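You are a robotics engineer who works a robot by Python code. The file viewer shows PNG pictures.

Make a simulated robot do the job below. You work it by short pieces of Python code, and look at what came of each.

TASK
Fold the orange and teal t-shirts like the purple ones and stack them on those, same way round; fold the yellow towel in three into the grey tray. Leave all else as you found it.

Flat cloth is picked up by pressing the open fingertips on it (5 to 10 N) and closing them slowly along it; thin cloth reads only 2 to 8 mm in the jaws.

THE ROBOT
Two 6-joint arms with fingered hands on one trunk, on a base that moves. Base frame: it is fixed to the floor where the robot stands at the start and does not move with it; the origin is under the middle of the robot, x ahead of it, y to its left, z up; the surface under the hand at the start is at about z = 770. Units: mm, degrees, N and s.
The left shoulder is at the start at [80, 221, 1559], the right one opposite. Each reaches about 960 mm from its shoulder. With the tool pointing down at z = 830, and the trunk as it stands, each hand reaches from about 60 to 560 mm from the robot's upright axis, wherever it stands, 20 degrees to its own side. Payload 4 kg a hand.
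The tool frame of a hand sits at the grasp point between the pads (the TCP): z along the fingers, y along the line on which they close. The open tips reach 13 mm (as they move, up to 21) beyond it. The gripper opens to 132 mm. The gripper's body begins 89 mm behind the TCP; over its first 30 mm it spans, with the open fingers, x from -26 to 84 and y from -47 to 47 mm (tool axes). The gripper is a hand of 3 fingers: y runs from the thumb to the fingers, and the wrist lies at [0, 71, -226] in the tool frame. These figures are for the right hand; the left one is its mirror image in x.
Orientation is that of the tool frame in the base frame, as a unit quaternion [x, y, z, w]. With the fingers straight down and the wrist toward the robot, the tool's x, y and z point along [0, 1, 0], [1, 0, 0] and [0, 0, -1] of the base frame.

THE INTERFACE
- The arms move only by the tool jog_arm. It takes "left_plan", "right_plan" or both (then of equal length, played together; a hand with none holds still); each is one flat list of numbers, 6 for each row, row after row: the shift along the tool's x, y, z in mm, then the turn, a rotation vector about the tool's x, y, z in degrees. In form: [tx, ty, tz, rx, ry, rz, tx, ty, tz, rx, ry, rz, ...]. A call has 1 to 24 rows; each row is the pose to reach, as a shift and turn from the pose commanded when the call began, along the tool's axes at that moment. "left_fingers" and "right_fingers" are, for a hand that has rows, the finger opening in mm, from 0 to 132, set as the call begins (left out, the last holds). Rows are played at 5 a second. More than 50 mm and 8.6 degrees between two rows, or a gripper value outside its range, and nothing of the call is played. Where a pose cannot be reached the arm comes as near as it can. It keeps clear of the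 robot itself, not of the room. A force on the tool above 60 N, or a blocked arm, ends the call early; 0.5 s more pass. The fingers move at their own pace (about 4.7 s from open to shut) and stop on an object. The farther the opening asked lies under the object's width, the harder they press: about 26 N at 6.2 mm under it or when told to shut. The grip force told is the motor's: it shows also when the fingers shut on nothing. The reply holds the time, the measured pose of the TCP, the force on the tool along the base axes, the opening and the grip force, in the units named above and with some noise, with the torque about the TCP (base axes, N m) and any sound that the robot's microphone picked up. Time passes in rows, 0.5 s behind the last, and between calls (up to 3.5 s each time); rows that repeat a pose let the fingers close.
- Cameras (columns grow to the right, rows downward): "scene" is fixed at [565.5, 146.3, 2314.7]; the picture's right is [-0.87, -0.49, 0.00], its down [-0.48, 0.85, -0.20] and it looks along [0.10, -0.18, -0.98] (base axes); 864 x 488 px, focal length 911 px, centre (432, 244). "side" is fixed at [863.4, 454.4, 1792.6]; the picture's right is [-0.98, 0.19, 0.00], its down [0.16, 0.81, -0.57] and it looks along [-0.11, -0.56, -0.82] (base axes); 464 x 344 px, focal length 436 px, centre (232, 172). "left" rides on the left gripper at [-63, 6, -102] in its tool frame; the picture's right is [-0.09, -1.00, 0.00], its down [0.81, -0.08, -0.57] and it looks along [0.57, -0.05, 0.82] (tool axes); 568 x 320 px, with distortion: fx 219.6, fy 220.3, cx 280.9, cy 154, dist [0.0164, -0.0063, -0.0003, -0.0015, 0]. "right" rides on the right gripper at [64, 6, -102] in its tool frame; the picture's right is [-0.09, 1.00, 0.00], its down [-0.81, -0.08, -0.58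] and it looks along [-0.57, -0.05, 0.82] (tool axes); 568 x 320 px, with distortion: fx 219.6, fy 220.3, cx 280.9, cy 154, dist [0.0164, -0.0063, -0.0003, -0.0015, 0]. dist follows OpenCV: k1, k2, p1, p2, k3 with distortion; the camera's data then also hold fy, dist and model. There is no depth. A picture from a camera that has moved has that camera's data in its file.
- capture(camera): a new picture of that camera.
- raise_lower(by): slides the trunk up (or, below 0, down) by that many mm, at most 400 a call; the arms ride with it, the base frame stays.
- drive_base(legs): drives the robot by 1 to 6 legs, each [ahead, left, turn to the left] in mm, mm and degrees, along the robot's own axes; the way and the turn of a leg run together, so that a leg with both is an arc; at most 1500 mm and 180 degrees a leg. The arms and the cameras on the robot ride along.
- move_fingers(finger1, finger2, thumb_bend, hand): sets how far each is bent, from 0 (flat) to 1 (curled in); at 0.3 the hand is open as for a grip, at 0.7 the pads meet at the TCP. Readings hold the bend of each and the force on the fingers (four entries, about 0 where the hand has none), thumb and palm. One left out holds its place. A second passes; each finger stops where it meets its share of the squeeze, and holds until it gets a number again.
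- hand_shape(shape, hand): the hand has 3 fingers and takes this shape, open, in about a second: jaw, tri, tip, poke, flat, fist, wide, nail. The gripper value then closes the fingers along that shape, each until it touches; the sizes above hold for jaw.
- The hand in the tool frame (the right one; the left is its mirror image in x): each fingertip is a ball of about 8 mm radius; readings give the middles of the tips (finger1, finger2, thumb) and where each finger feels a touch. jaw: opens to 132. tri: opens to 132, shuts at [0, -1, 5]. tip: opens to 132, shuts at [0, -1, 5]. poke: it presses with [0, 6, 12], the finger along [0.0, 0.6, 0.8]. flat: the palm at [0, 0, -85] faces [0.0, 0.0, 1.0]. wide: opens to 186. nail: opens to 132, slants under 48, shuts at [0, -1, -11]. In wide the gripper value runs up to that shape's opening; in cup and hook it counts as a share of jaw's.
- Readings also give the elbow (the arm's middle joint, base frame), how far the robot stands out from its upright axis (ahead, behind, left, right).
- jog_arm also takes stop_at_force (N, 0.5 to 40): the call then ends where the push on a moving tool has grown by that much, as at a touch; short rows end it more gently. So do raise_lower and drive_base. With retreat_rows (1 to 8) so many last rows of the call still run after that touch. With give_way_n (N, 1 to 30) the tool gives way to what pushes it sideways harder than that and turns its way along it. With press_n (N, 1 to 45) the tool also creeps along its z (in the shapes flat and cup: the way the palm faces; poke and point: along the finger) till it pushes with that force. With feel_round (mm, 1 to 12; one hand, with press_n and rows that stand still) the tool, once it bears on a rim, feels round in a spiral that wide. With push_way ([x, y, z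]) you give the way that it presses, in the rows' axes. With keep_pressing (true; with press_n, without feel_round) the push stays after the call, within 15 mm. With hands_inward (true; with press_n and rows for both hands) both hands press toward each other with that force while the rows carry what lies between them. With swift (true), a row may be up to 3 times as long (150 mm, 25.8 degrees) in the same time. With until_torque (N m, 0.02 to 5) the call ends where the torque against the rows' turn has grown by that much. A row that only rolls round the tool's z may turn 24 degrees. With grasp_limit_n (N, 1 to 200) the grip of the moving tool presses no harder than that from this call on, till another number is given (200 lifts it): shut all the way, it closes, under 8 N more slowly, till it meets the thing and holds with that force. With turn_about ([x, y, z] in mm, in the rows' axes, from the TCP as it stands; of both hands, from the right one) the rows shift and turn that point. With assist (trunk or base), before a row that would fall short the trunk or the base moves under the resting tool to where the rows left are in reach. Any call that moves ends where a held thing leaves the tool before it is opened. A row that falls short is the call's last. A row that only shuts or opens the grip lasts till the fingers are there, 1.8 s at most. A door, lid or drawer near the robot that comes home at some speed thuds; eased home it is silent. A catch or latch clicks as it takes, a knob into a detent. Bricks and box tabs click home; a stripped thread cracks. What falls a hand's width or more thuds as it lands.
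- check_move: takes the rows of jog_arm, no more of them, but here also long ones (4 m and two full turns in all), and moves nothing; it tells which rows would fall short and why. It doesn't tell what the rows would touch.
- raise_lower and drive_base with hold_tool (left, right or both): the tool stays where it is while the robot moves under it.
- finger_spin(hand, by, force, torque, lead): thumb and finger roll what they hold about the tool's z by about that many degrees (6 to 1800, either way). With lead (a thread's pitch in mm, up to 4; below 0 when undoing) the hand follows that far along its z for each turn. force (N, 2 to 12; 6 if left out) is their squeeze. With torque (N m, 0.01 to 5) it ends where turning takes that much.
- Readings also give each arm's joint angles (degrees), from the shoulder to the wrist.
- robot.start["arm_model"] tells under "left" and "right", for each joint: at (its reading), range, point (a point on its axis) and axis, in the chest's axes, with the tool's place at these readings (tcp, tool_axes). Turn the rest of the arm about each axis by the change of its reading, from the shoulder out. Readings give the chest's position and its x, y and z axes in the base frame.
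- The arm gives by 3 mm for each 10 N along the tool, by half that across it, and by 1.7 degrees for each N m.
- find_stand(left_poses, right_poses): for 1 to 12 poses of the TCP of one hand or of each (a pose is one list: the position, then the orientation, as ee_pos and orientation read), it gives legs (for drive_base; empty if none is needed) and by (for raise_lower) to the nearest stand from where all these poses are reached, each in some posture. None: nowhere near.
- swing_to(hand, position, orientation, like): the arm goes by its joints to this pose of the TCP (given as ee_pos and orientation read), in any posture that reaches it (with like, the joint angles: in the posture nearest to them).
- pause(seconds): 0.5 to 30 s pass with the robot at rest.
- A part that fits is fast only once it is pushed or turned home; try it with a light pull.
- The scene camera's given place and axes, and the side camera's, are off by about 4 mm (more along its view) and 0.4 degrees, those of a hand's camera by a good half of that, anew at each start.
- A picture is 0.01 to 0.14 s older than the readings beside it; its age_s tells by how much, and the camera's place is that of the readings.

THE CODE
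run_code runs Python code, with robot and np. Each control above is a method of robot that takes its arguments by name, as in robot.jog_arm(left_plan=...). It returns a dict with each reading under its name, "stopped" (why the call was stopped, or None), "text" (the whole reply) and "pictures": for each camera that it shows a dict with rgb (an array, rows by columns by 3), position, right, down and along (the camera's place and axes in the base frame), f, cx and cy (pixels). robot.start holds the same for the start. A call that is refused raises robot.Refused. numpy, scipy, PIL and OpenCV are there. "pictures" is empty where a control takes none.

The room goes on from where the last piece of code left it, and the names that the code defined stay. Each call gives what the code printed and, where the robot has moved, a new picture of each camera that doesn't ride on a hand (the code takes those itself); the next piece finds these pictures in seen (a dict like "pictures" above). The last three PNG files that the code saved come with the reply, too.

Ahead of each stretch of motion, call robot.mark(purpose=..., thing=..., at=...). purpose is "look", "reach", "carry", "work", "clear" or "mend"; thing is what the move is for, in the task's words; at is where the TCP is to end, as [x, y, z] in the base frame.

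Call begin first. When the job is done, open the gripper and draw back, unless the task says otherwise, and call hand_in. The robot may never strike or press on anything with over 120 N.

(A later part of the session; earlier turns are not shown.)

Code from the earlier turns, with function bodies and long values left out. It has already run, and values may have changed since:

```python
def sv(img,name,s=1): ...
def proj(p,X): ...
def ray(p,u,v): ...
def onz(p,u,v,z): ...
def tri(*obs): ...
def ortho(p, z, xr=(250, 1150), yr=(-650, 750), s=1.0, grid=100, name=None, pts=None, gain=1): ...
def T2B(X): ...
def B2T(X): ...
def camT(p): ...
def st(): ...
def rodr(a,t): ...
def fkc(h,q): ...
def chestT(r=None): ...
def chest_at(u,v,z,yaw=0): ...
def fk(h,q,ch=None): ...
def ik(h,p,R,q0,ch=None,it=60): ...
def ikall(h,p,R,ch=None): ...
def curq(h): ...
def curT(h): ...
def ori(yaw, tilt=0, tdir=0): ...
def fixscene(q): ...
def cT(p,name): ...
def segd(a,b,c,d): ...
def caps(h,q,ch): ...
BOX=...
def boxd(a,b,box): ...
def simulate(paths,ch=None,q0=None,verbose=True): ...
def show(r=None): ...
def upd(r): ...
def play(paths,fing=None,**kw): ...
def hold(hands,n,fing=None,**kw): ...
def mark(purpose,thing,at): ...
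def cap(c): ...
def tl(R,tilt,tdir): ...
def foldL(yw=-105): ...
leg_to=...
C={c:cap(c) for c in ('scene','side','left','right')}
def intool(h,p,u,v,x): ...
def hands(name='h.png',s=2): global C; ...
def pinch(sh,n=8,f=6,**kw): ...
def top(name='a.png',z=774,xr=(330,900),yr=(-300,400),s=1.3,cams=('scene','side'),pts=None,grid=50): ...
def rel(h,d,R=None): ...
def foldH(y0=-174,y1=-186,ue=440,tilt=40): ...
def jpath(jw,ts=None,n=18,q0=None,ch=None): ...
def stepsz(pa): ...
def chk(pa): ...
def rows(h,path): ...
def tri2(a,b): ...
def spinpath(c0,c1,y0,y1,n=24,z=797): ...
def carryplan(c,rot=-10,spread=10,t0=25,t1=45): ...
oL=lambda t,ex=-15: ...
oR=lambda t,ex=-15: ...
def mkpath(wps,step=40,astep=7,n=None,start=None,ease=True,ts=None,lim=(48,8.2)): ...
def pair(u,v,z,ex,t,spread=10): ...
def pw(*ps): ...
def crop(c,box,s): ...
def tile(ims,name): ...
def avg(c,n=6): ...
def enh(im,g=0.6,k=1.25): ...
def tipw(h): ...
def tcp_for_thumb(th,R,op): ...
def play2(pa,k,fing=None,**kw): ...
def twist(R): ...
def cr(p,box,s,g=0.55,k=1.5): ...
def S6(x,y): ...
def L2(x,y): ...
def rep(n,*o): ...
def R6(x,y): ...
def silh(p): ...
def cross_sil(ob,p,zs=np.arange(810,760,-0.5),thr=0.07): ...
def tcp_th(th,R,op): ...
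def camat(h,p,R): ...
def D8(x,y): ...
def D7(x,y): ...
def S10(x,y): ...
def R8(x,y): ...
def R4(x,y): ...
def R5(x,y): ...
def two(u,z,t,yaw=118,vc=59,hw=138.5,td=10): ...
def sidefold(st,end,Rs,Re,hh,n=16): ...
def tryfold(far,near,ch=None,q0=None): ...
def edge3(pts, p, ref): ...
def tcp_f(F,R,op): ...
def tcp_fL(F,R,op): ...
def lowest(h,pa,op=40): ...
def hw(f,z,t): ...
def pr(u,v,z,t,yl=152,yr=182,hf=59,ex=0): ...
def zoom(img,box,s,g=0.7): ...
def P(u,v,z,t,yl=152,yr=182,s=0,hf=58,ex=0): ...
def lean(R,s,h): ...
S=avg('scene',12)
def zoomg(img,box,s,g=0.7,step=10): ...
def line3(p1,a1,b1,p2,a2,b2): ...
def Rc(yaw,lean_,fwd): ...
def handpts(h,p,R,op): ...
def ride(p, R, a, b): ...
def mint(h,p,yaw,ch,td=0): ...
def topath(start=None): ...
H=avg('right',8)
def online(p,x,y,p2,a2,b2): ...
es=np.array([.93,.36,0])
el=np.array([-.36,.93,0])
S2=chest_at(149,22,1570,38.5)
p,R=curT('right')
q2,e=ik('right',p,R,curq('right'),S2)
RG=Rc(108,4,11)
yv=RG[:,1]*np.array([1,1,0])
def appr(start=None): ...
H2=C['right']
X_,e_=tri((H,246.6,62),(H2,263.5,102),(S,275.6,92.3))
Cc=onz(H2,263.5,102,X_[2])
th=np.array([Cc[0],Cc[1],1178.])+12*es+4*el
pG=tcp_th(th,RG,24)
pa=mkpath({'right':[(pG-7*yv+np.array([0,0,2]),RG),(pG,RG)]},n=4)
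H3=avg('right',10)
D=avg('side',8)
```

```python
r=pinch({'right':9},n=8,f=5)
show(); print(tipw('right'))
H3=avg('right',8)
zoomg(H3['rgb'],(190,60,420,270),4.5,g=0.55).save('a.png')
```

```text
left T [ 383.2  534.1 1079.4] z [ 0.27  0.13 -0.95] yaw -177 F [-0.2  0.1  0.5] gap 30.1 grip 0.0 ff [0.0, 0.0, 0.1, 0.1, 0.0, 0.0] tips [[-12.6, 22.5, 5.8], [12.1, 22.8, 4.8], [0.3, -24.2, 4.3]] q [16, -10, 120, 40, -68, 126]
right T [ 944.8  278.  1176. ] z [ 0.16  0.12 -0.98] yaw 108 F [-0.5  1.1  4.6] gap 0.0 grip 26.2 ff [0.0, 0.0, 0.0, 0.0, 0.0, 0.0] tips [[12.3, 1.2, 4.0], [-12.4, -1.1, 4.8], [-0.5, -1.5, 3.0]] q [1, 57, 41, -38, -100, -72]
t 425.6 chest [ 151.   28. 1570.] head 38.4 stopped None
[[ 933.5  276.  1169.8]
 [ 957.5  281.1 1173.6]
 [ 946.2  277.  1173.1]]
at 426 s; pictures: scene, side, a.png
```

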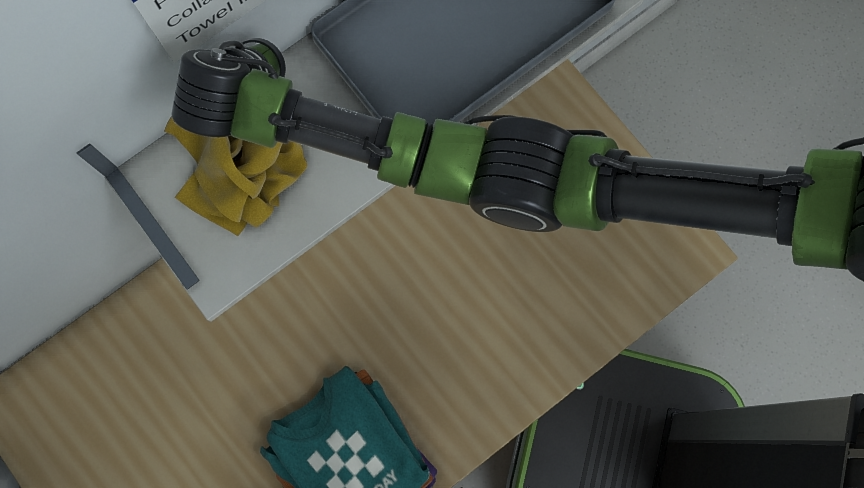

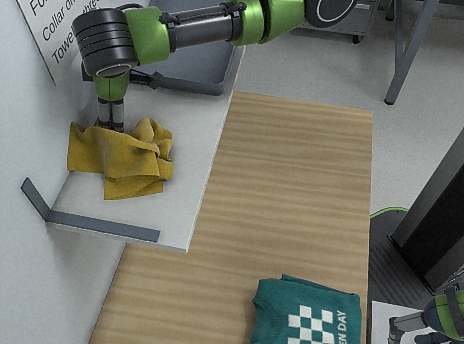

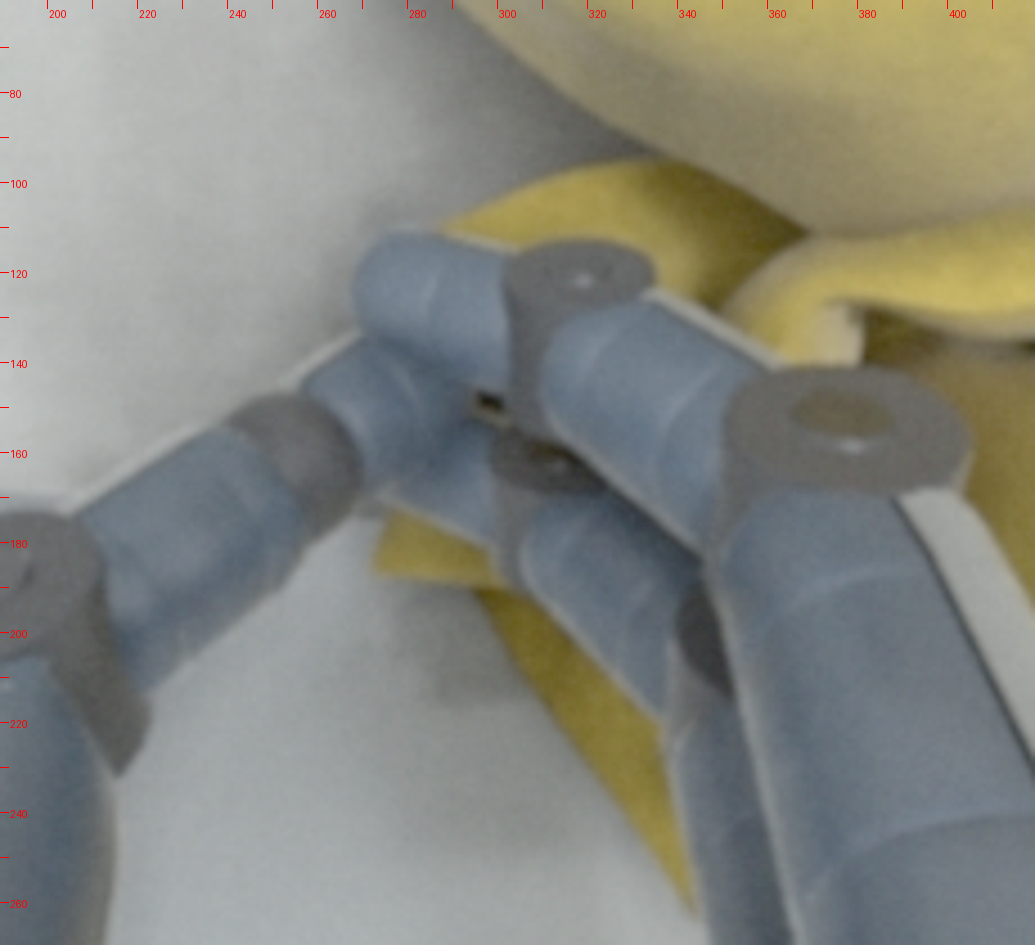

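```python
p,R=curT('right')
pa=mkpath({'right':[(p+np.array([-2,-4,16]),RG),(p+np.array([-10,-18,36]),RG)]},n=5)
simulate(pa)
if chk(pa):
    mark('mend','yellow towel',pa['right'][-1][0])
    r=play(pa,fing={'right':40}); show()
H4=avg('right',8); S=avg('scene',6); D=avg('side',8)
tile([zoomg(H4['rgb'],(190,0,500,240),3.6,g=0.55),zoomg(D['rgb'],(55,95,185,210),5)],'a.png')
```

```text
rows 5 ikerr {'right': 0.1} margin {'right': (9, 4, 4)} jump {'right': 4} clear {('right', 'wall'): (13, 'hand', 0), ('right', 'towel'): (-30, 'fing', 0)} qend {'right': [1, 54, 53, -39, -106, -78]}
every row is in reach
left T [ 383.3  533.8 1079.4] z [ 0.27  0.13 -0.95] yaw -177 F [ 0.2 -0.   0.8] gap 30.1 grip 0.0 ff [0.0, 0.0, 0.1, 0.0, 0.0, 0.0] tips [[-12.6, 22.5, 5.8], [12.1, 22.8, 4.8], [0.3, -24.2, 4.3]] q [16, -10, 120, 40, -68, 126]
right T [ 933.9  258.8 1208.8] z [ 0.16  0.12 -0.98] yaw 108 F [-0.3  1.2 -0.9] gap 39.6 grip 0.1 ff [0.1, 0.0, 0.0, 0.0, 0.0, 0.1] tips [[12.3, 27.6, 4.7], [-12.1, 29.5, 5.5], [0.6, -29.6, 3.9]] q [2, 52, 56, -39, -107, -79]
t 427.2 chest [ 151.   28. 1570.] head 38.4 stopped None
at 427 s; pictures: scene, side, a.png
```

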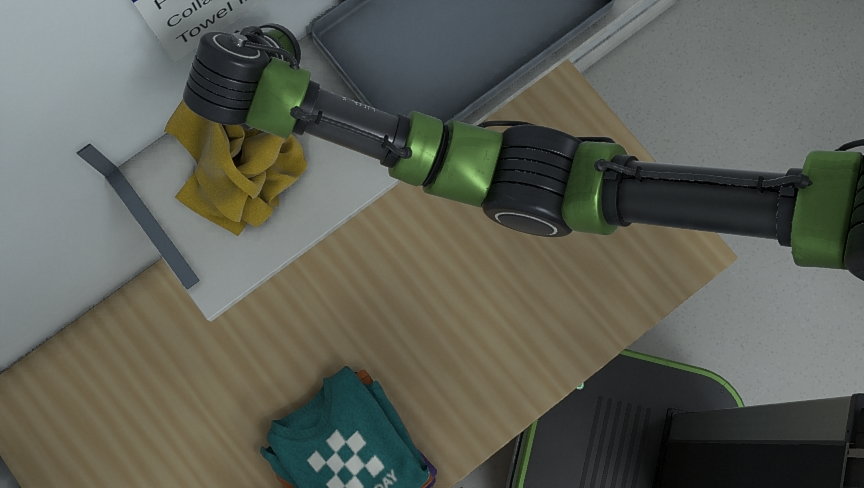

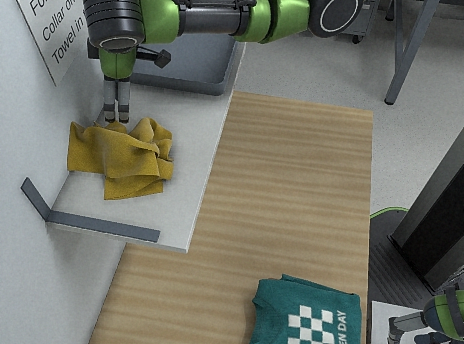

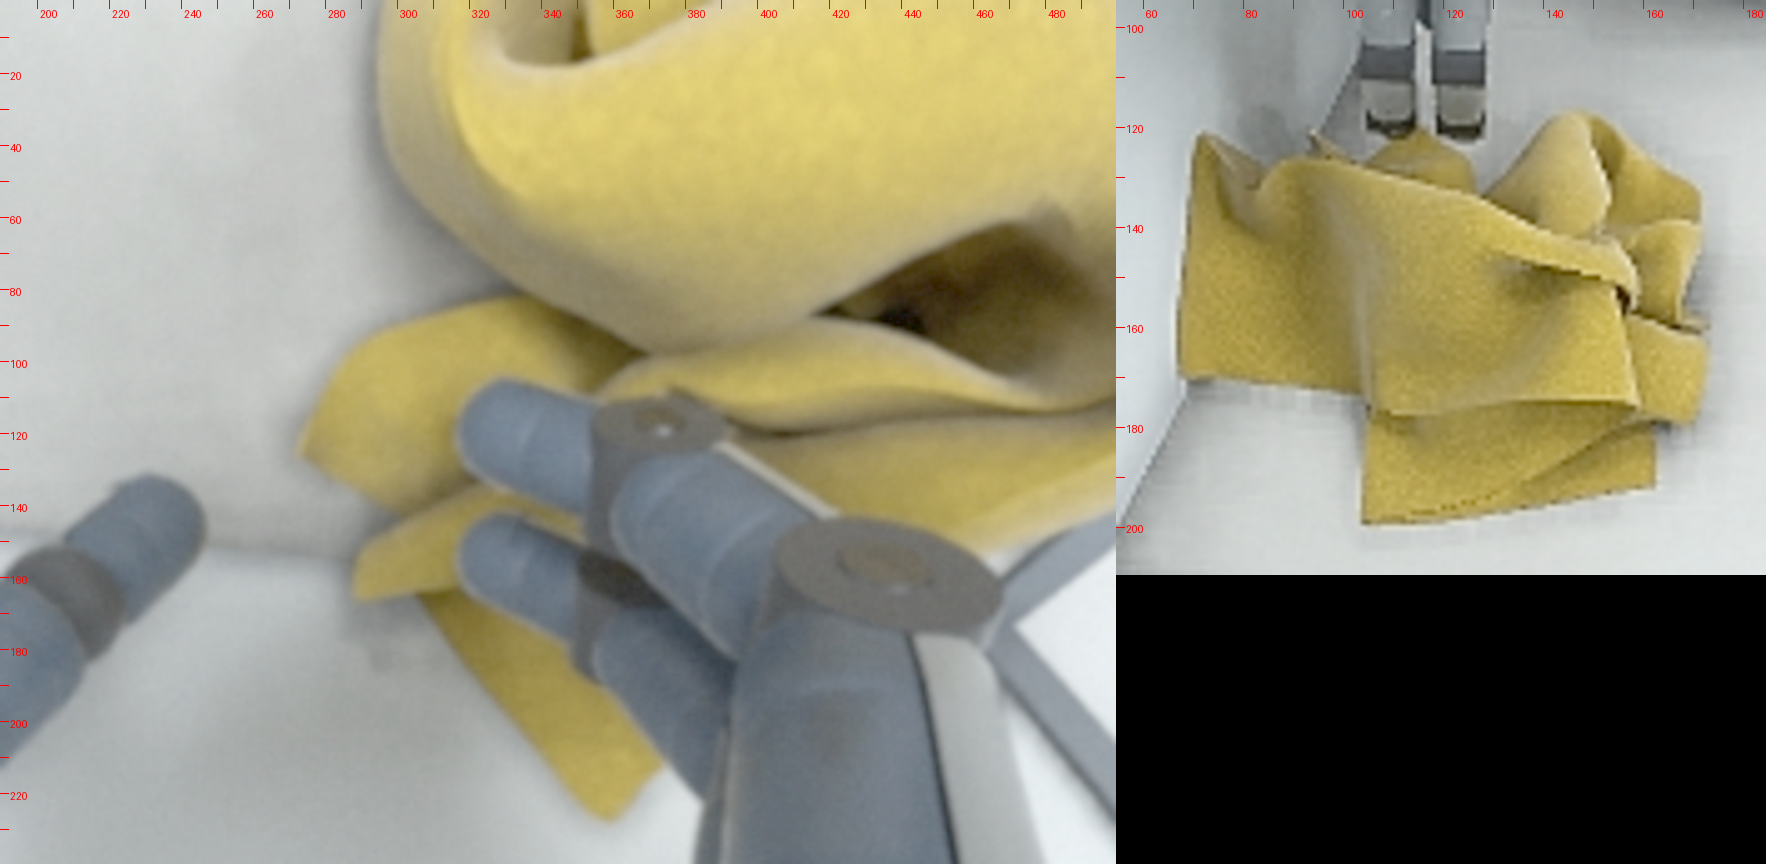

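```python
print('tip',tri((H4,273,126),(D,115,119.5)),'loop',tri((H4,288,165),(D,94,120)))
for z in (1166,1172): print(z,[onz(H4,x,y,z).round().tolist() for x,y in [(273,126),(289,95),(310,86),(338,82),(298,141),(318,135),(365,98)]])
print('lobe',[onz(H4,x,y,1185).round().tolist() for x,y in [(290,155),(320,135),(358,107),(380,96),(415,88)]])
tile([ortho(H4,z,xr=(880,1000),yr=(230,350),s=5,grid=20) for z in (1166,1185)],'a.png')
```

```text
tip (array([ 949.5,  260.3, 1173. ]), [2.0, 2.0]) loop (array([ 980.7,  277.8, 1182.3]), [0.7, 0.7])
1166 [[957.0, 262.0, 1166.0], [930.0, 267.0, 1166.0], [921.0, 279.0, 1166.0], [915.0, 297.0, 1166.0], [969.0, 285.0, 1166.0], [961.0, 300.0, 1166.0], [923.0, 322.0, 1166.0]]
1172 [[953.0, 260.0, 1172.0], [926.0, 266.0, 1172.0], [918.0, 277.0, 1172.0], [912.0, 294.0, 1172.0], [964.0, 283.0, 1172.0], [956.0, 297.0, 1172.0], [920.0, 318.0, 1172.0]]
lobe [[968.0, 276.0, 1185.0], [946.0, 291.0, 1185.0], [920.0, 308.0, 1185.0], [910.0, 318.0, 1185.0], [902.0, 336.0, 1185.0]]
at 427 s; pictures: a.png
```

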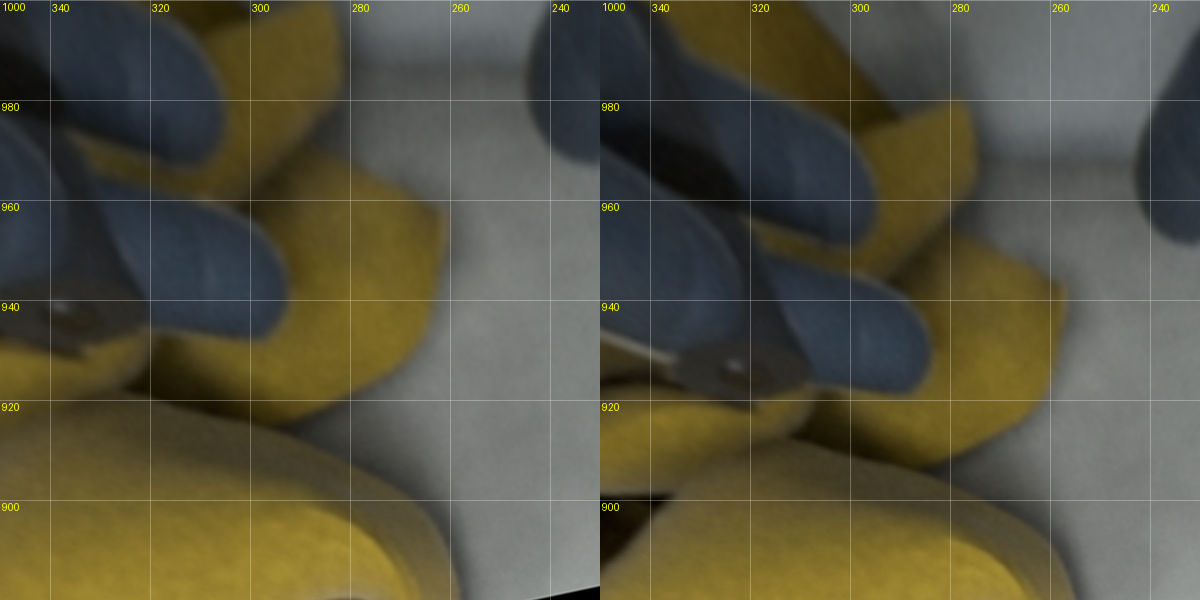

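```python
op=28
R0=Rc(108,22,12); t0=np.array([948,271,1176.])
pa=mkpath({'right':[(tcp_th(t0+np.array([0,-2,16]),Rc(108,18,12),op),Rc(108,18,12)),(tcp_th(t0,R0,op),R0)]},step=14,astep=5)
simulate(pa)
if chk(pa):
    mark('work','yellow towel',tcp_th(t0,R0,op))
    r=play(pa,fing={'right':op}); r=hold(['right'],4,press_n=3.5); show(); print(tipw('right'))
H4=avg('right',8)
zoomg(H4['rgb'],(190,0,500,240),3.6,g=0.55).save('a.png')
```

```text
rows 6 ikerr {'right': 0.1} margin {'right': (10, 4, 0)} jump {'right': 4} clear {('right', 'wall'): (7, 'hand', 5), ('right', 'towel'): (-30, 'fing', 5)} qend {'right': [6, 52, 52, -21, -99, -73]}
every row is in reach
left T [ 383.2  533.7 1079.5] z [ 0.27  0.13 -0.95] yaw -177 F [ 0.2 -0.   1. ] gap 30.1 grip 0.0 ff [0.0, 0.0, 0.0, 0.1, 0.1, 0.0] tips [[-12.6, 22.5, 5.8], [12.1, 22.8, 4.8], [0.3, -24.2, 4.3]] q [16, -10, 120, 40, -68, 126]
right T [ 941.8  291.8 1183.9] z [ 0.08  0.41 -0.91] yaw 108 F [0.5 0.6 0.9] gap 27.9 grip 0.1 ff [0.0, 0.1, 0.0, 0.0, 0.0, 0.0] tips [[12.0, 21.9, 5.3], [-12.3, 22.0, 4.9], [-0.6, -23.5, 3.9]] q [5, 52, 53, -21, -100, -73]
t 430.1 chest [ 151.   28. 1570.] head 38.4 stopped None
[[ 924.4  310.5 1185. ]
 [ 947.5  316.  1190. ]
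 [ 949.4  272.8 1171.7]]
at 430 s; pictures: scene, side, a.png
```

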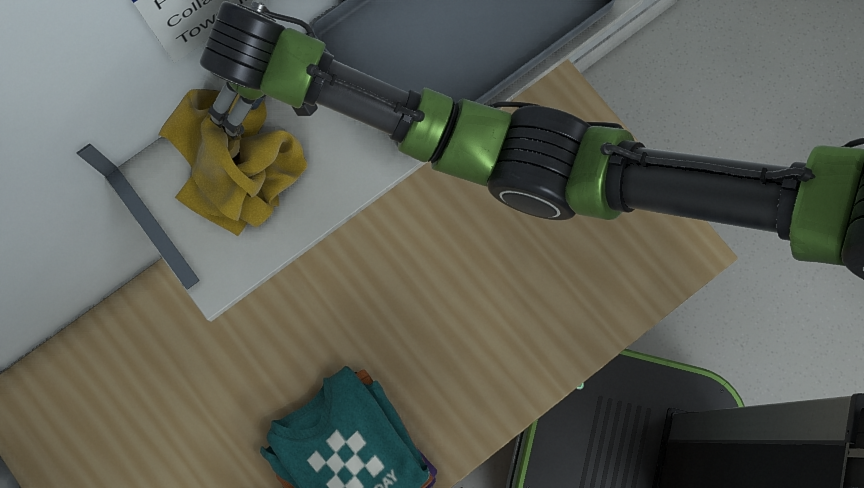

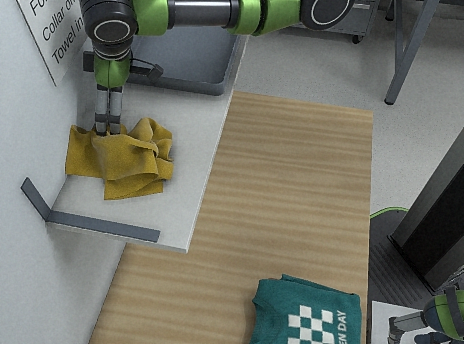

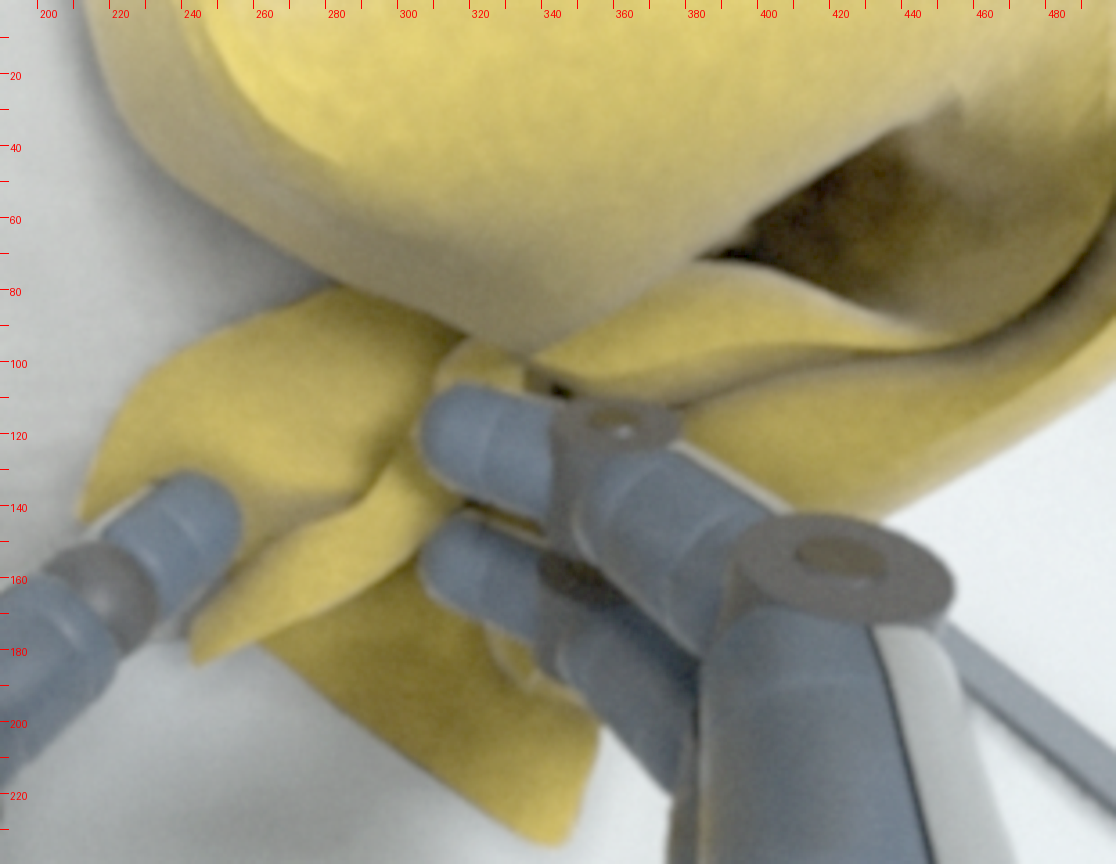

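```python
tt=tipw('right')[2]
R1=Rc(108,28,12); R2=Rc(108,24,12)
pa=mkpath({'right':[(tcp_th(tt+np.array([-1,-5,-0.5]),R1,op),R1),(tcp_th(tt+np.array([-4,-25,-0.5]),R1,op),R1),(tcp_th(tt+np.array([-7,-45,-0.5]),R2,op),R2)]},n=7,ts=[1.5,2,2.3])
simulate(pa)
if chk(pa):
    r=play(pa,press_n=4); show(); print(tipw('right'))
H4=avg('right',8)
zoomg(H4['rgb'],(170,0,500,240),3.4,g=0.55).save('a.png')
```

```text
rows 7 ikerr {'right': 0.3} margin {'right': (12, 4, 6)} jump {'right': 3} clear {('right', 'wall'): (2, 'hand', 1), ('right', 'towel'): (-30, 'fing', 0), ('right', 'tray'): (55, 'hand', 6)} qend {'right': [9, 46, 63, -18, -103, -78]}
every row is in reach
left T [ 381.8  534.3 1079.2] z [ 0.28  0.13 -0.95] yaw -177 F [-0.   0.3  0.8] gap 30.1 grip 0.1 ff [0.0, 0.1, 0.0, 0.0, 0.1, 0.1] tips [[-12.6, 22.5, 5.8], [12.1, 22.8, 4.8], [0.3, -24.2, 4.3]] q [16, -10, 120, 40, -68, 126]
right T [ 936.1  255.6 1179.9] z [ 0.08  0.45 -0.89] yaw 108 F [-0.5  4.7 16.5] gap 26.4 grip 0.1 ff [0.0, 0.0, 0.1, 0.0, 1.3, 0.0] tips [[12.0, 21.9, 5.3], [-12.3, 22.0, 4.9], [0.4, -17.3, 2.1]] q [9, 46, 63, -18, -102, -77]
t 432.2 chest [ 148.   28. 1570.] head 38.4 stopped None
[[ 918.8  274.3 1181.8]
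 [ 941.9  279.5 1187. ]
 [ 940.8  241.4 1170.9]]
at 432 s; pictures: scene, side, a.png
```

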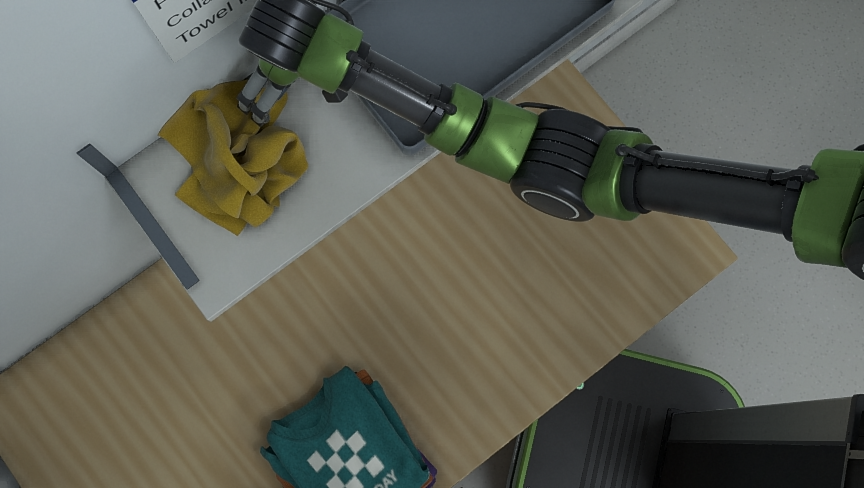

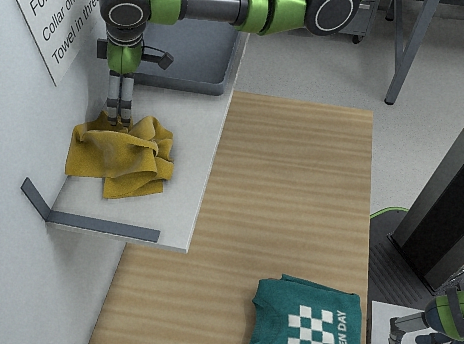

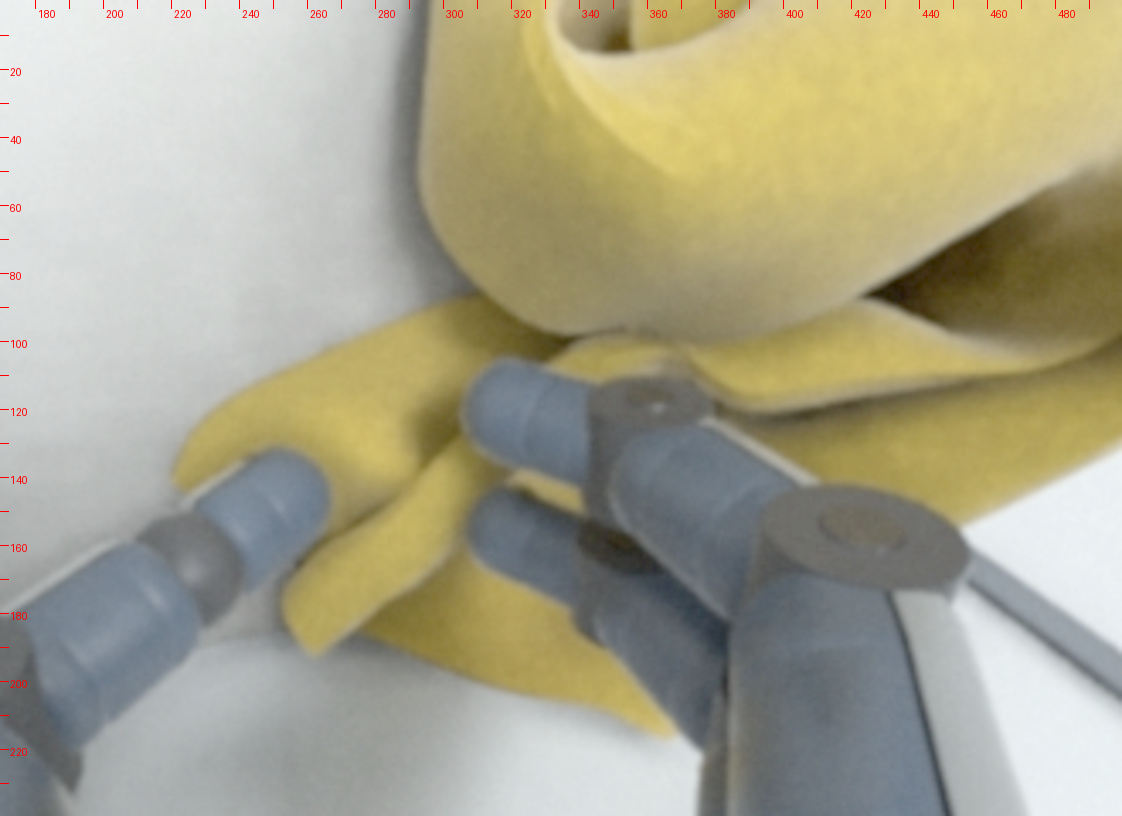

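```python
tt=tipw('right')[2]+np.array([0,-3,1.5])
R1=Rc(108,19,12); R2=Rc(108,11,11)
pa=mkpath({'right':[(tcp_th(tt,R1,op),R1),(tcp_th(tt+np.array([0,0,0.3]),R2,op),R2)]},n=4)
pa['right']+=pa['right'][-1:]*2
if chk(pa):
    mark('reach','yellow towel',pa['right'][-1][0])
    r=play(pa,press_n=6); print(tipw('right'),st()['right_force'] if 'right_force' in st() else '')
    H5=cap('right')
    r=pinch({'right':2},n=8,f=6); show(); print(tipw('right'))
H4=avg('right',8)
tile([zoomg(H5['rgb'],(190,40,420,240),3.4,g=0.55),zoomg(H4['rgb'],(190,40,420,240),3.4,g=0.55)],'a.png')
```

```text
every row is in reach
[[ 918.8  263.5 1174.4]
 [ 940.9  270.1 1177.6]
 [ 936.9  240.7 1171.9]] 
left T [ 383.1  533.7 1079.4] z [ 0.27  0.13 -0.95] yaw -177 F [0.1 0.  0.4] gap 30.1 grip 0.2 ff [0.0, 0.0, 0.0, 0.0, 0.1, 0.1] tips [[-12.6, 22.5, 5.8], [12.1, 22.8, 4.8], [0.3, -24.2, 4.3]] q [16, -10, 120, 40, -68, 126]
right T [ 933.6  256.8 1174.6] z [ 0.12  0.24 -0.96] yaw 108 F [-0.1 -0.6  5.4] gap 11.1 grip 25.6 ff [0.0, 0.1, 0.1, 0.1, 0.1, 0.0] tips [[12.3, 8.0, 2.2], [-12.7, 5.1, 2.2], [0.1, -5.7, -1.2]] q [4, 49, 56, -31, -103, -76]
t 437.2 chest [ 150.   27. 1570.] head 38.4 stopped None
[[ 919.8  261.5 1171.8]
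 [ 944.3  265.4 1175.7]
 [ 935.   251.2 1174.6]]
at 437 s; pictures: scene, side, a.png
```

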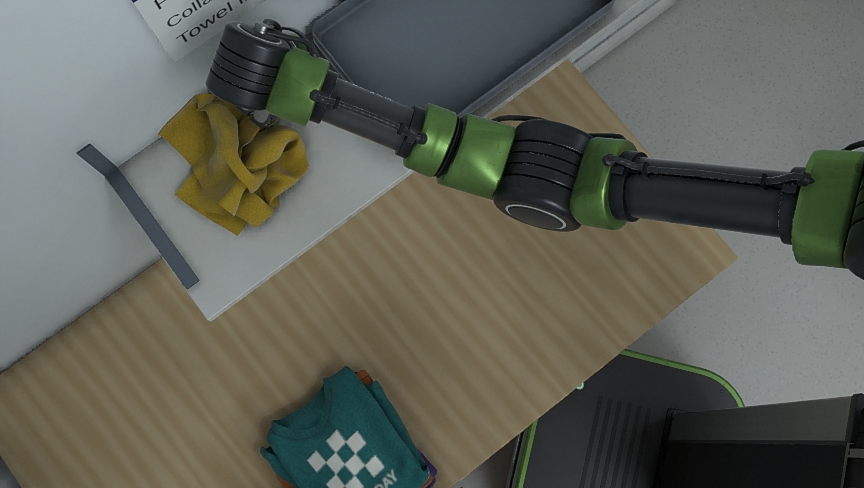

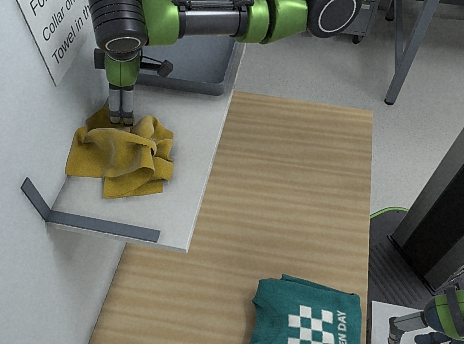

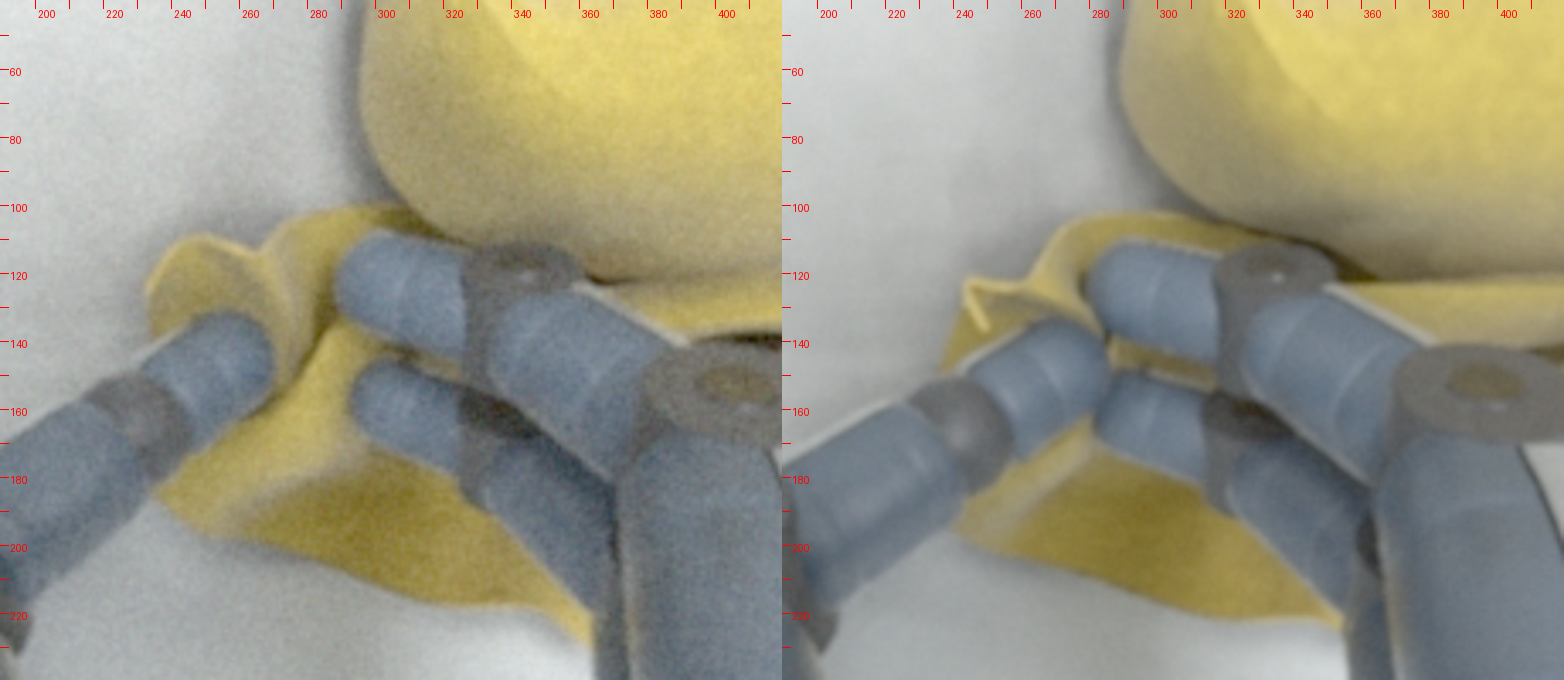

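```python
p,R=curT('right')
R1=Rc(108,13,14)
pa=mkpath({'right':[(p+np.array([-3,0,14]),R),(p+np.array([-14,0,45]),R1)]},n=5)
if chk(pa):
    mark('carry','yellow towel',pa['right'][-1][0])
    r=play(pa); show(); print(tipw('right'))
H4=avg('right',8); D=avg('side',6)
tile([zoomg(H4['rgb'],(170,0,470,260),3.4,g=0.55),zoomg(D['rgb'],(55,75,185,210),5)],'a.png')
```

```text
every row is in reach
left T [ 383.4  533.9 1079.3] z [ 0.27  0.13 -0.95] yaw -177 F [-0.4 -0.4  0.2] gap 30.1 grip 0.1 ff [0.0, 0.1, 0.0, 0.0, 0.0, 0.0] tips [[-12.6, 22.5, 5.8], [12.1, 22.8, 4.8], [0.3, -24.2, 4.3]] q [16, -10, 120, 40, -68, 126]
right T [ 919.6  257.7 1216.1] z [ 0.16  0.27 -0.95] yaw 108 F [-0.4  0.6 -1.5] gap 7.1 grip 25.5 ff [0.1, 0.1, 0.0, 0.1, 0.0, 0.0] tips [[11.5, 7.3, 3.9], [-12.4, 3.8, 2.8], [-0.2, -5.0, -1.4]] q [4, 46, 68, -32, -109, -79]
t 438.7 chest [ 151.   28. 1570.] head 38.4 stopped None
[[ 907.2  262.7 1211.4]
 [ 930.6  265.1 1217.1]
 [ 921.1  252.7 1216.4]]
at 440 s; pictures: scene, side, a.png
```

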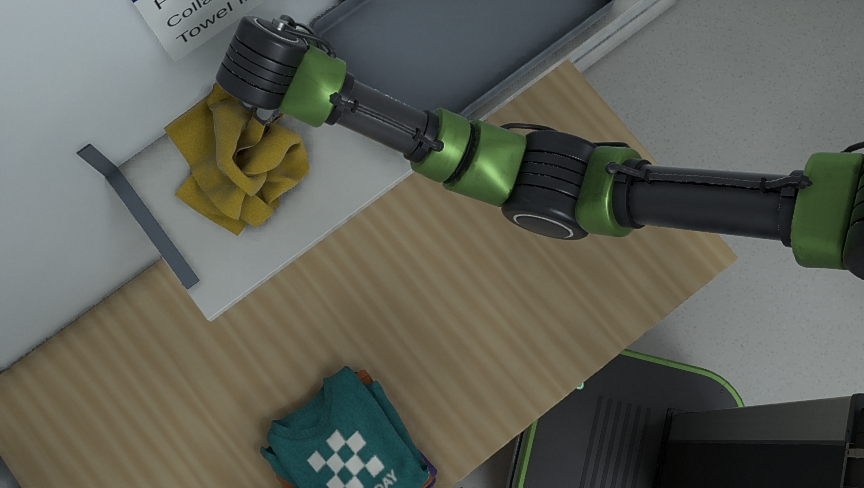

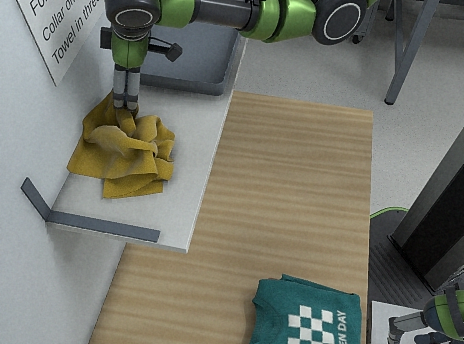

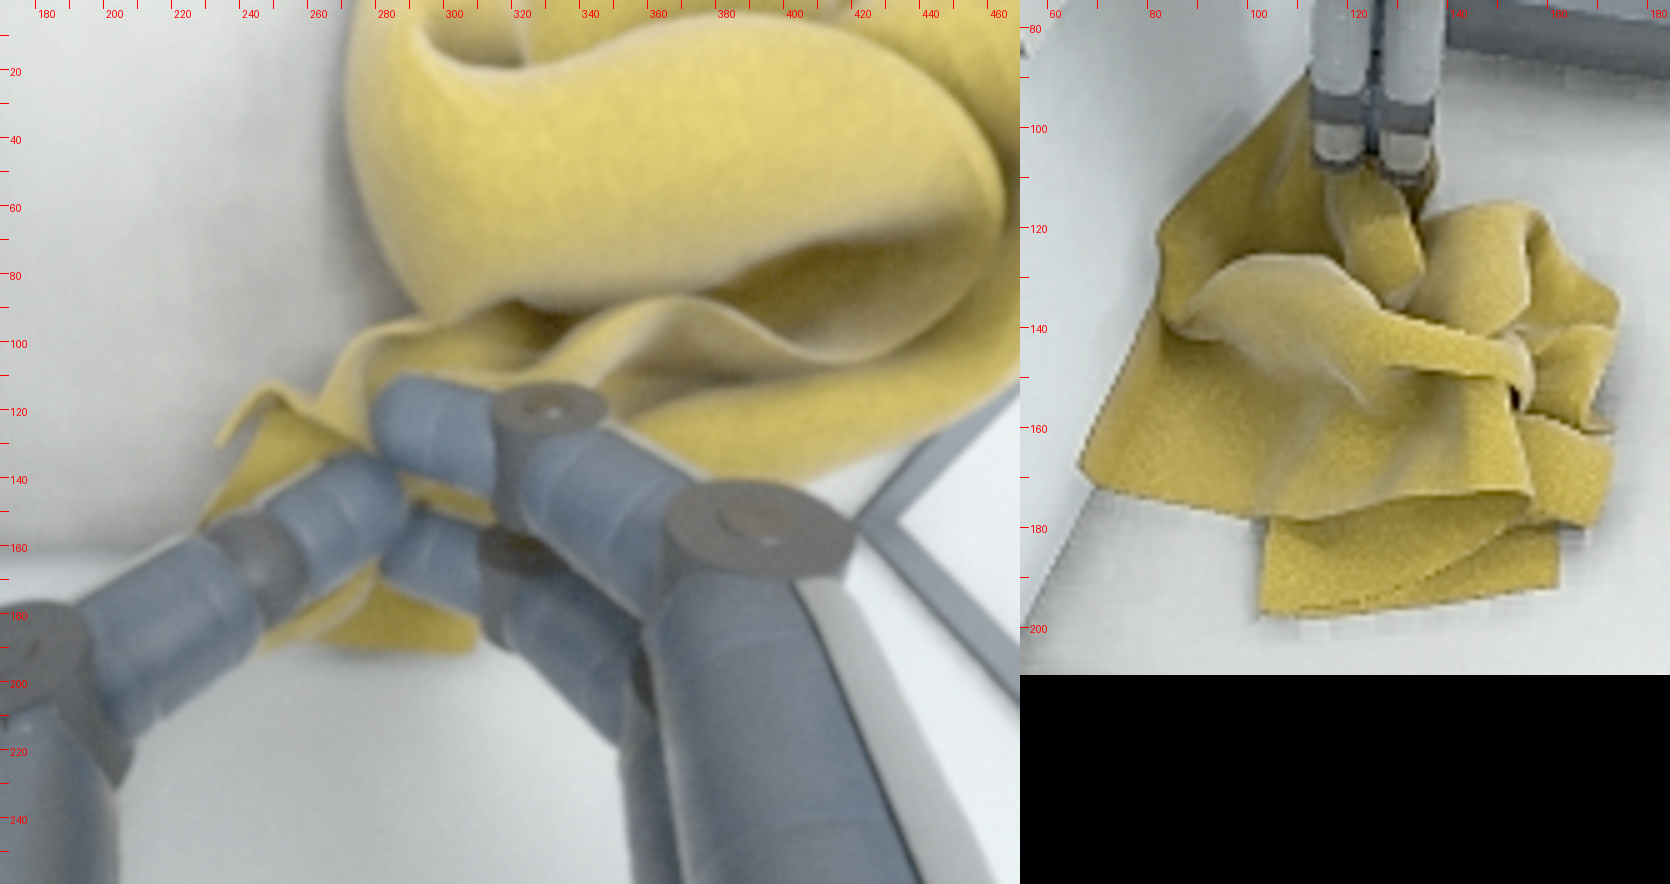

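```python
BOX.pop('towel',None)
BOX['shelf']=((746,-600,1138),(990,486,1165)); BOX['tray']=((760,-330,1165),(990,160,1207))
p,R=curT('right')
wp=[((870,255,1258),tl(ori(108),30,50)),((780,248,1262),tl(ori(110),36,45)),((680,222,1225),tl(ori(114),33,42)),((590,160,1160),tl(ori(120),25,38)),((540,90,1120),tl(ori(126),20,32))]
pa=mkpath({'right':wp},step=30,astep=4)
qq,e,m,w=simulate(pa)
if e['right']<1 and chk(pa):
    mark('carry','yellow towel',wp[-1][0])
    r=play(pa); show(); print(tipw('right'))
    hands()
```

```text
rows 19 ikerr {'right': 20.2} margin {'right': (0, 4, 7)} jump {'right': 8} clear {('right', 'wall'): (45, 'fing', 0)} qend {'right': [-29, -21, 138, -51, -115, -75]}
at 440 s; pictures: none, as the robot has not moved
```

```python
ch=chestT()
for p_ in [(870,255,1250),(780,248,1250),(680,222,1205),(590,160,1130),(540,90,1090),(560,100,1100)]:
    o=[]
    for yaw in (108,130,155):
        best=None
        for t in range(0,60,3):
            for td in (20,45,70):
                q_,e=ik('right',np.array(p_,float),ori(yaw,t,td),np.array([-10,20,100,-30,-100,-yaw+30.]),ch)
                if e<0.5 and abs(q_[4])<110: best=(t,td,q_.round().astype(int).tolist());break
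            if best:break
        o.append((yaw,best))
    print(p_,o)
```

```text
(870, 255, 1250) [(108, (30, 20, [-6, 35, 89, -51, -109, -77])), (130, (3, 20, [-3, 47, 72, -44, -110, -107])), (155, (0, 20, [-2, 44, 78, -36, -100, -129]))]
(780, 248, 1250) [(108, (42, 20, [-15, 20, 110, -59, -109, -70])), (130, (21, 20, [-12, 27, 104, -54, -110, -102])), (155, (0, 20, [-7, 34, 96, -40, -110, -130]))]
(680, 222, 1205) [(108, (45, 45, [-16, 1, 129, -41, -108, -60])), (130, (30, 20, [-23, 9, 120, -61, -109, -90])), (155, (9, 20, [-17, 15, 117, -47, -108, -123]))]
(590, 160, 1130) [(108, (36, 70, [-10, -14, 136, -22, -109, -62])), (130, (24, 45, [-23, -11, 132, -47, -109, -80])), (155, (3, 20, [-21, -2, 126, -45, -110, -116]))]
(540, 90, 1090) [(108, (27, 70, [-11, -25, 139, -25, -109, -63])), (130, (15, 70, [-17, -21, 136, -37, -109, -84])), (155, (0, 20, [-21, -16, 132, -42, -106, -111]))]
(560, 100, 1100) [(108, (30, 45, [-21, -24, 137, -39, -110, -54])), (130, (15, 70, [-15, -17, 135, -37, -110, -88])), (155, (0, 20, [-19, -13, 131, -42, -107, -115]))]
at 440 s; pictures: none, as the robot has not moved
```

```python
wp=[((872,255,1250),ori(130,17,48)),((780,248,1252),ori(152,17,35)),((680,222,1212),ori(165,16,30)),((592,160,1150),ori(172,14,28)),((545,90,1115),ori(178,12,25))]
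pa=mkpath({'right':wp},step=30,astep=6)
qq,e,m,w=simulate(pa)
if e['right']<1 and chk(pa):
    mark('carry','yellow towel',wp[-1][0])
    r=play(pa); show(); print(tipw('right'))
    hands()
```

```text
rows 21 ikerr {'right': 0.1} margin {'right': (6, 2, 20)} jump {'right': 6} clear {('right', 'wall'): (40, 'hand', 0)} qend {'right': [-25, -27, 141, -43, -85, -120]}
every row is in reach
left T [ 383.3  533.9 1079.3] z [ 0.27  0.13 -0.95] yaw -177 F [-0.4 -0.1  0.5] gap 30.1 grip 0.1 ff [0.0, 0.1, 0.0, 0.0, 0.0, 0.0] tips [[-12.6, 22.5, 5.8], [12.1, 22.8, 4.8], [0.3, -24.2, 4.3]] q [16, -10, 120, 40, -68, 126]
right T [ 545.1   88.5 1113.8] z [ 0.19  0.09 -0.98] yaw 178 F [-0.4  0.4 -0.8] gap 2.7 grip 25.9 ff [0.0, 0.0, 0.1, 0.0, 0.0, 0.1] tips [[12.0, 0.5, 1.8], [-12.3, 7.0, 3.5], [-0.7, -1.3, -1.2]] q [-25, -28, 141, -43, -84, -120]
t 448.6 chest [ 149.   26. 1570.] head 38.4 stopped None
[[ 544.7   76.8 1110.8]
 [ 539.2  101.4 1110.3]
 [ 546.2   89.1 1115.3]]
at 449 s; pictures: scene, side, h.png
```

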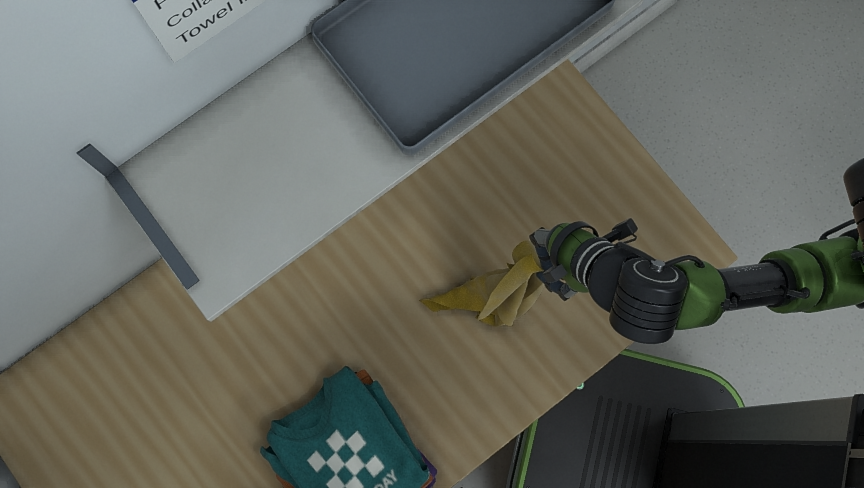

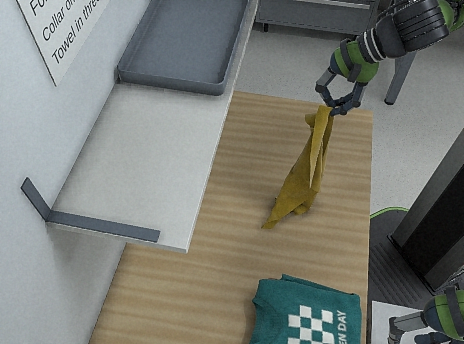

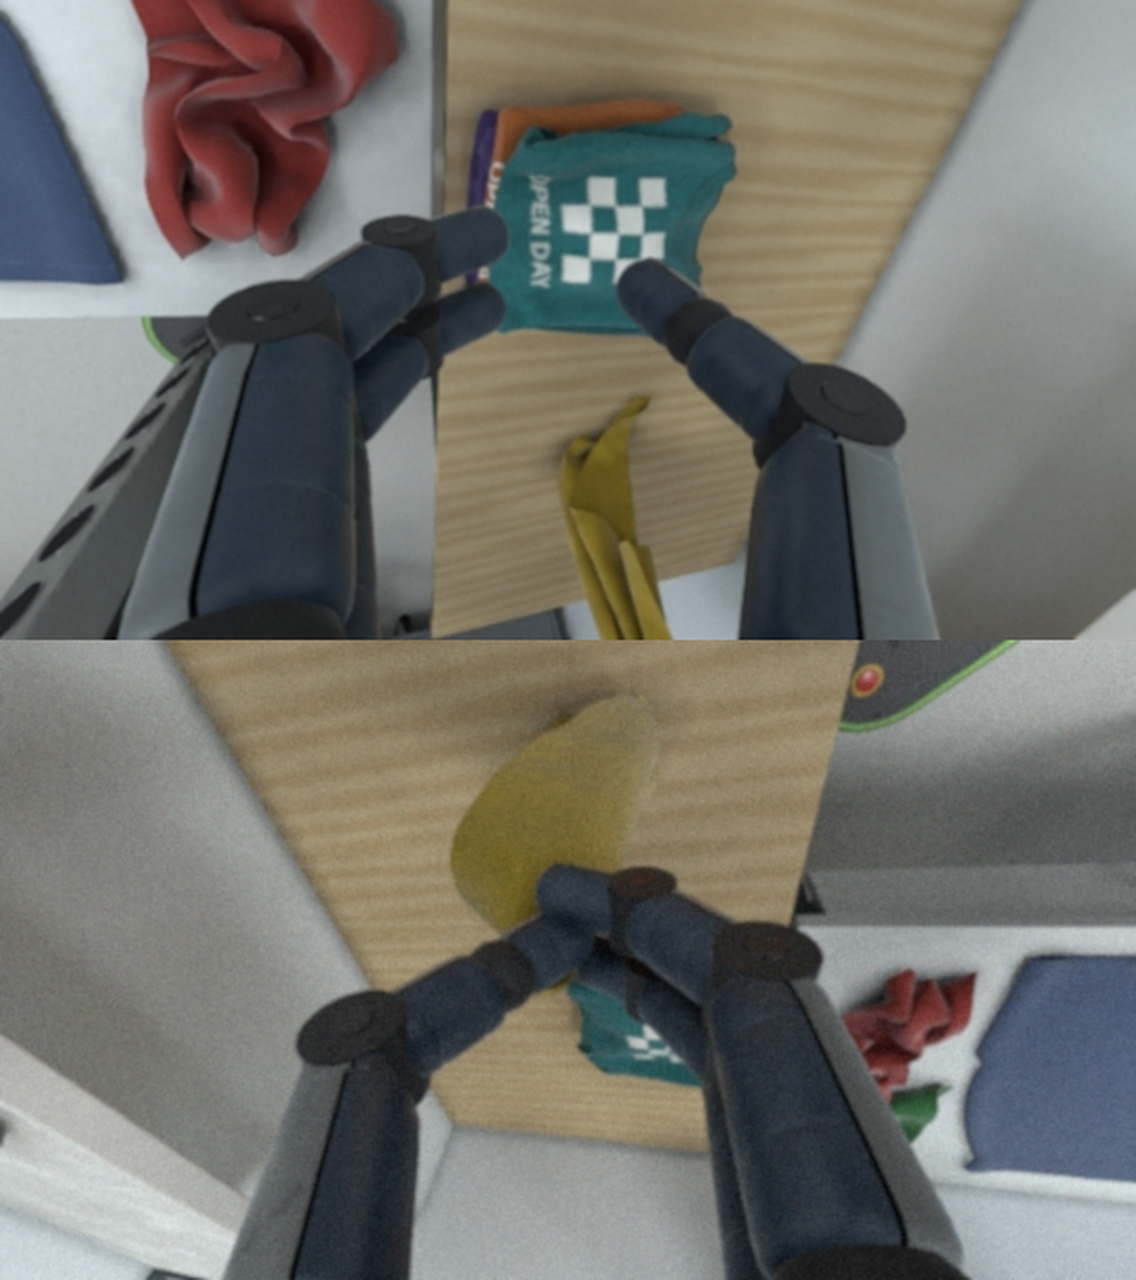

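```python
S=avg('scene',8); D=avg('side',10); HL=avg('left',6); HR=avg('right',4)
tile([zoomg(S['rgb'],(410,215,580,340),6,g=0.55),zoomg(D['rgb'],(250,85,370,240),6,g=0.55)],'a.png')
zoomg(HL['rgb'],(260,185,360,320),7,g=0.55).save('b.png')
show()
```

```text
left T [ 383.3  533.9 1079.3] z [ 0.27  0.13 -0.95] yaw -177 F [-0.4 -0.1  0.5] gap 30.1 grip 0.1 ff [0.0, 0.1, 0.0, 0.0, 0.0, 0.0] tips [[-12.6, 22.5, 5.8], [12.1, 22.8, 4.8], [0.3, -24.2, 4.3]] q [16, -10, 120, 40, -68, 126]
right T [ 545.1   88.5 1113.8] z [ 0.19  0.09 -0.98] yaw 178 F [-0.4  0.4 -0.8] gap 2.7 grip 25.9 ff [0.0, 0.0, 0.1, 0.0, 0.0, 0.1] tips [[12.0, 0.5, 1.8], [-12.3, 7.0, 3.5], [-0.7, -1.3, -1.2]] q [-25, -28, 141, -43, -84, -120]
t 448.6 chest [ 149.   26. 1570.] head 38.4 stopped None
at 451 s; pictures: a.png, b.png
```

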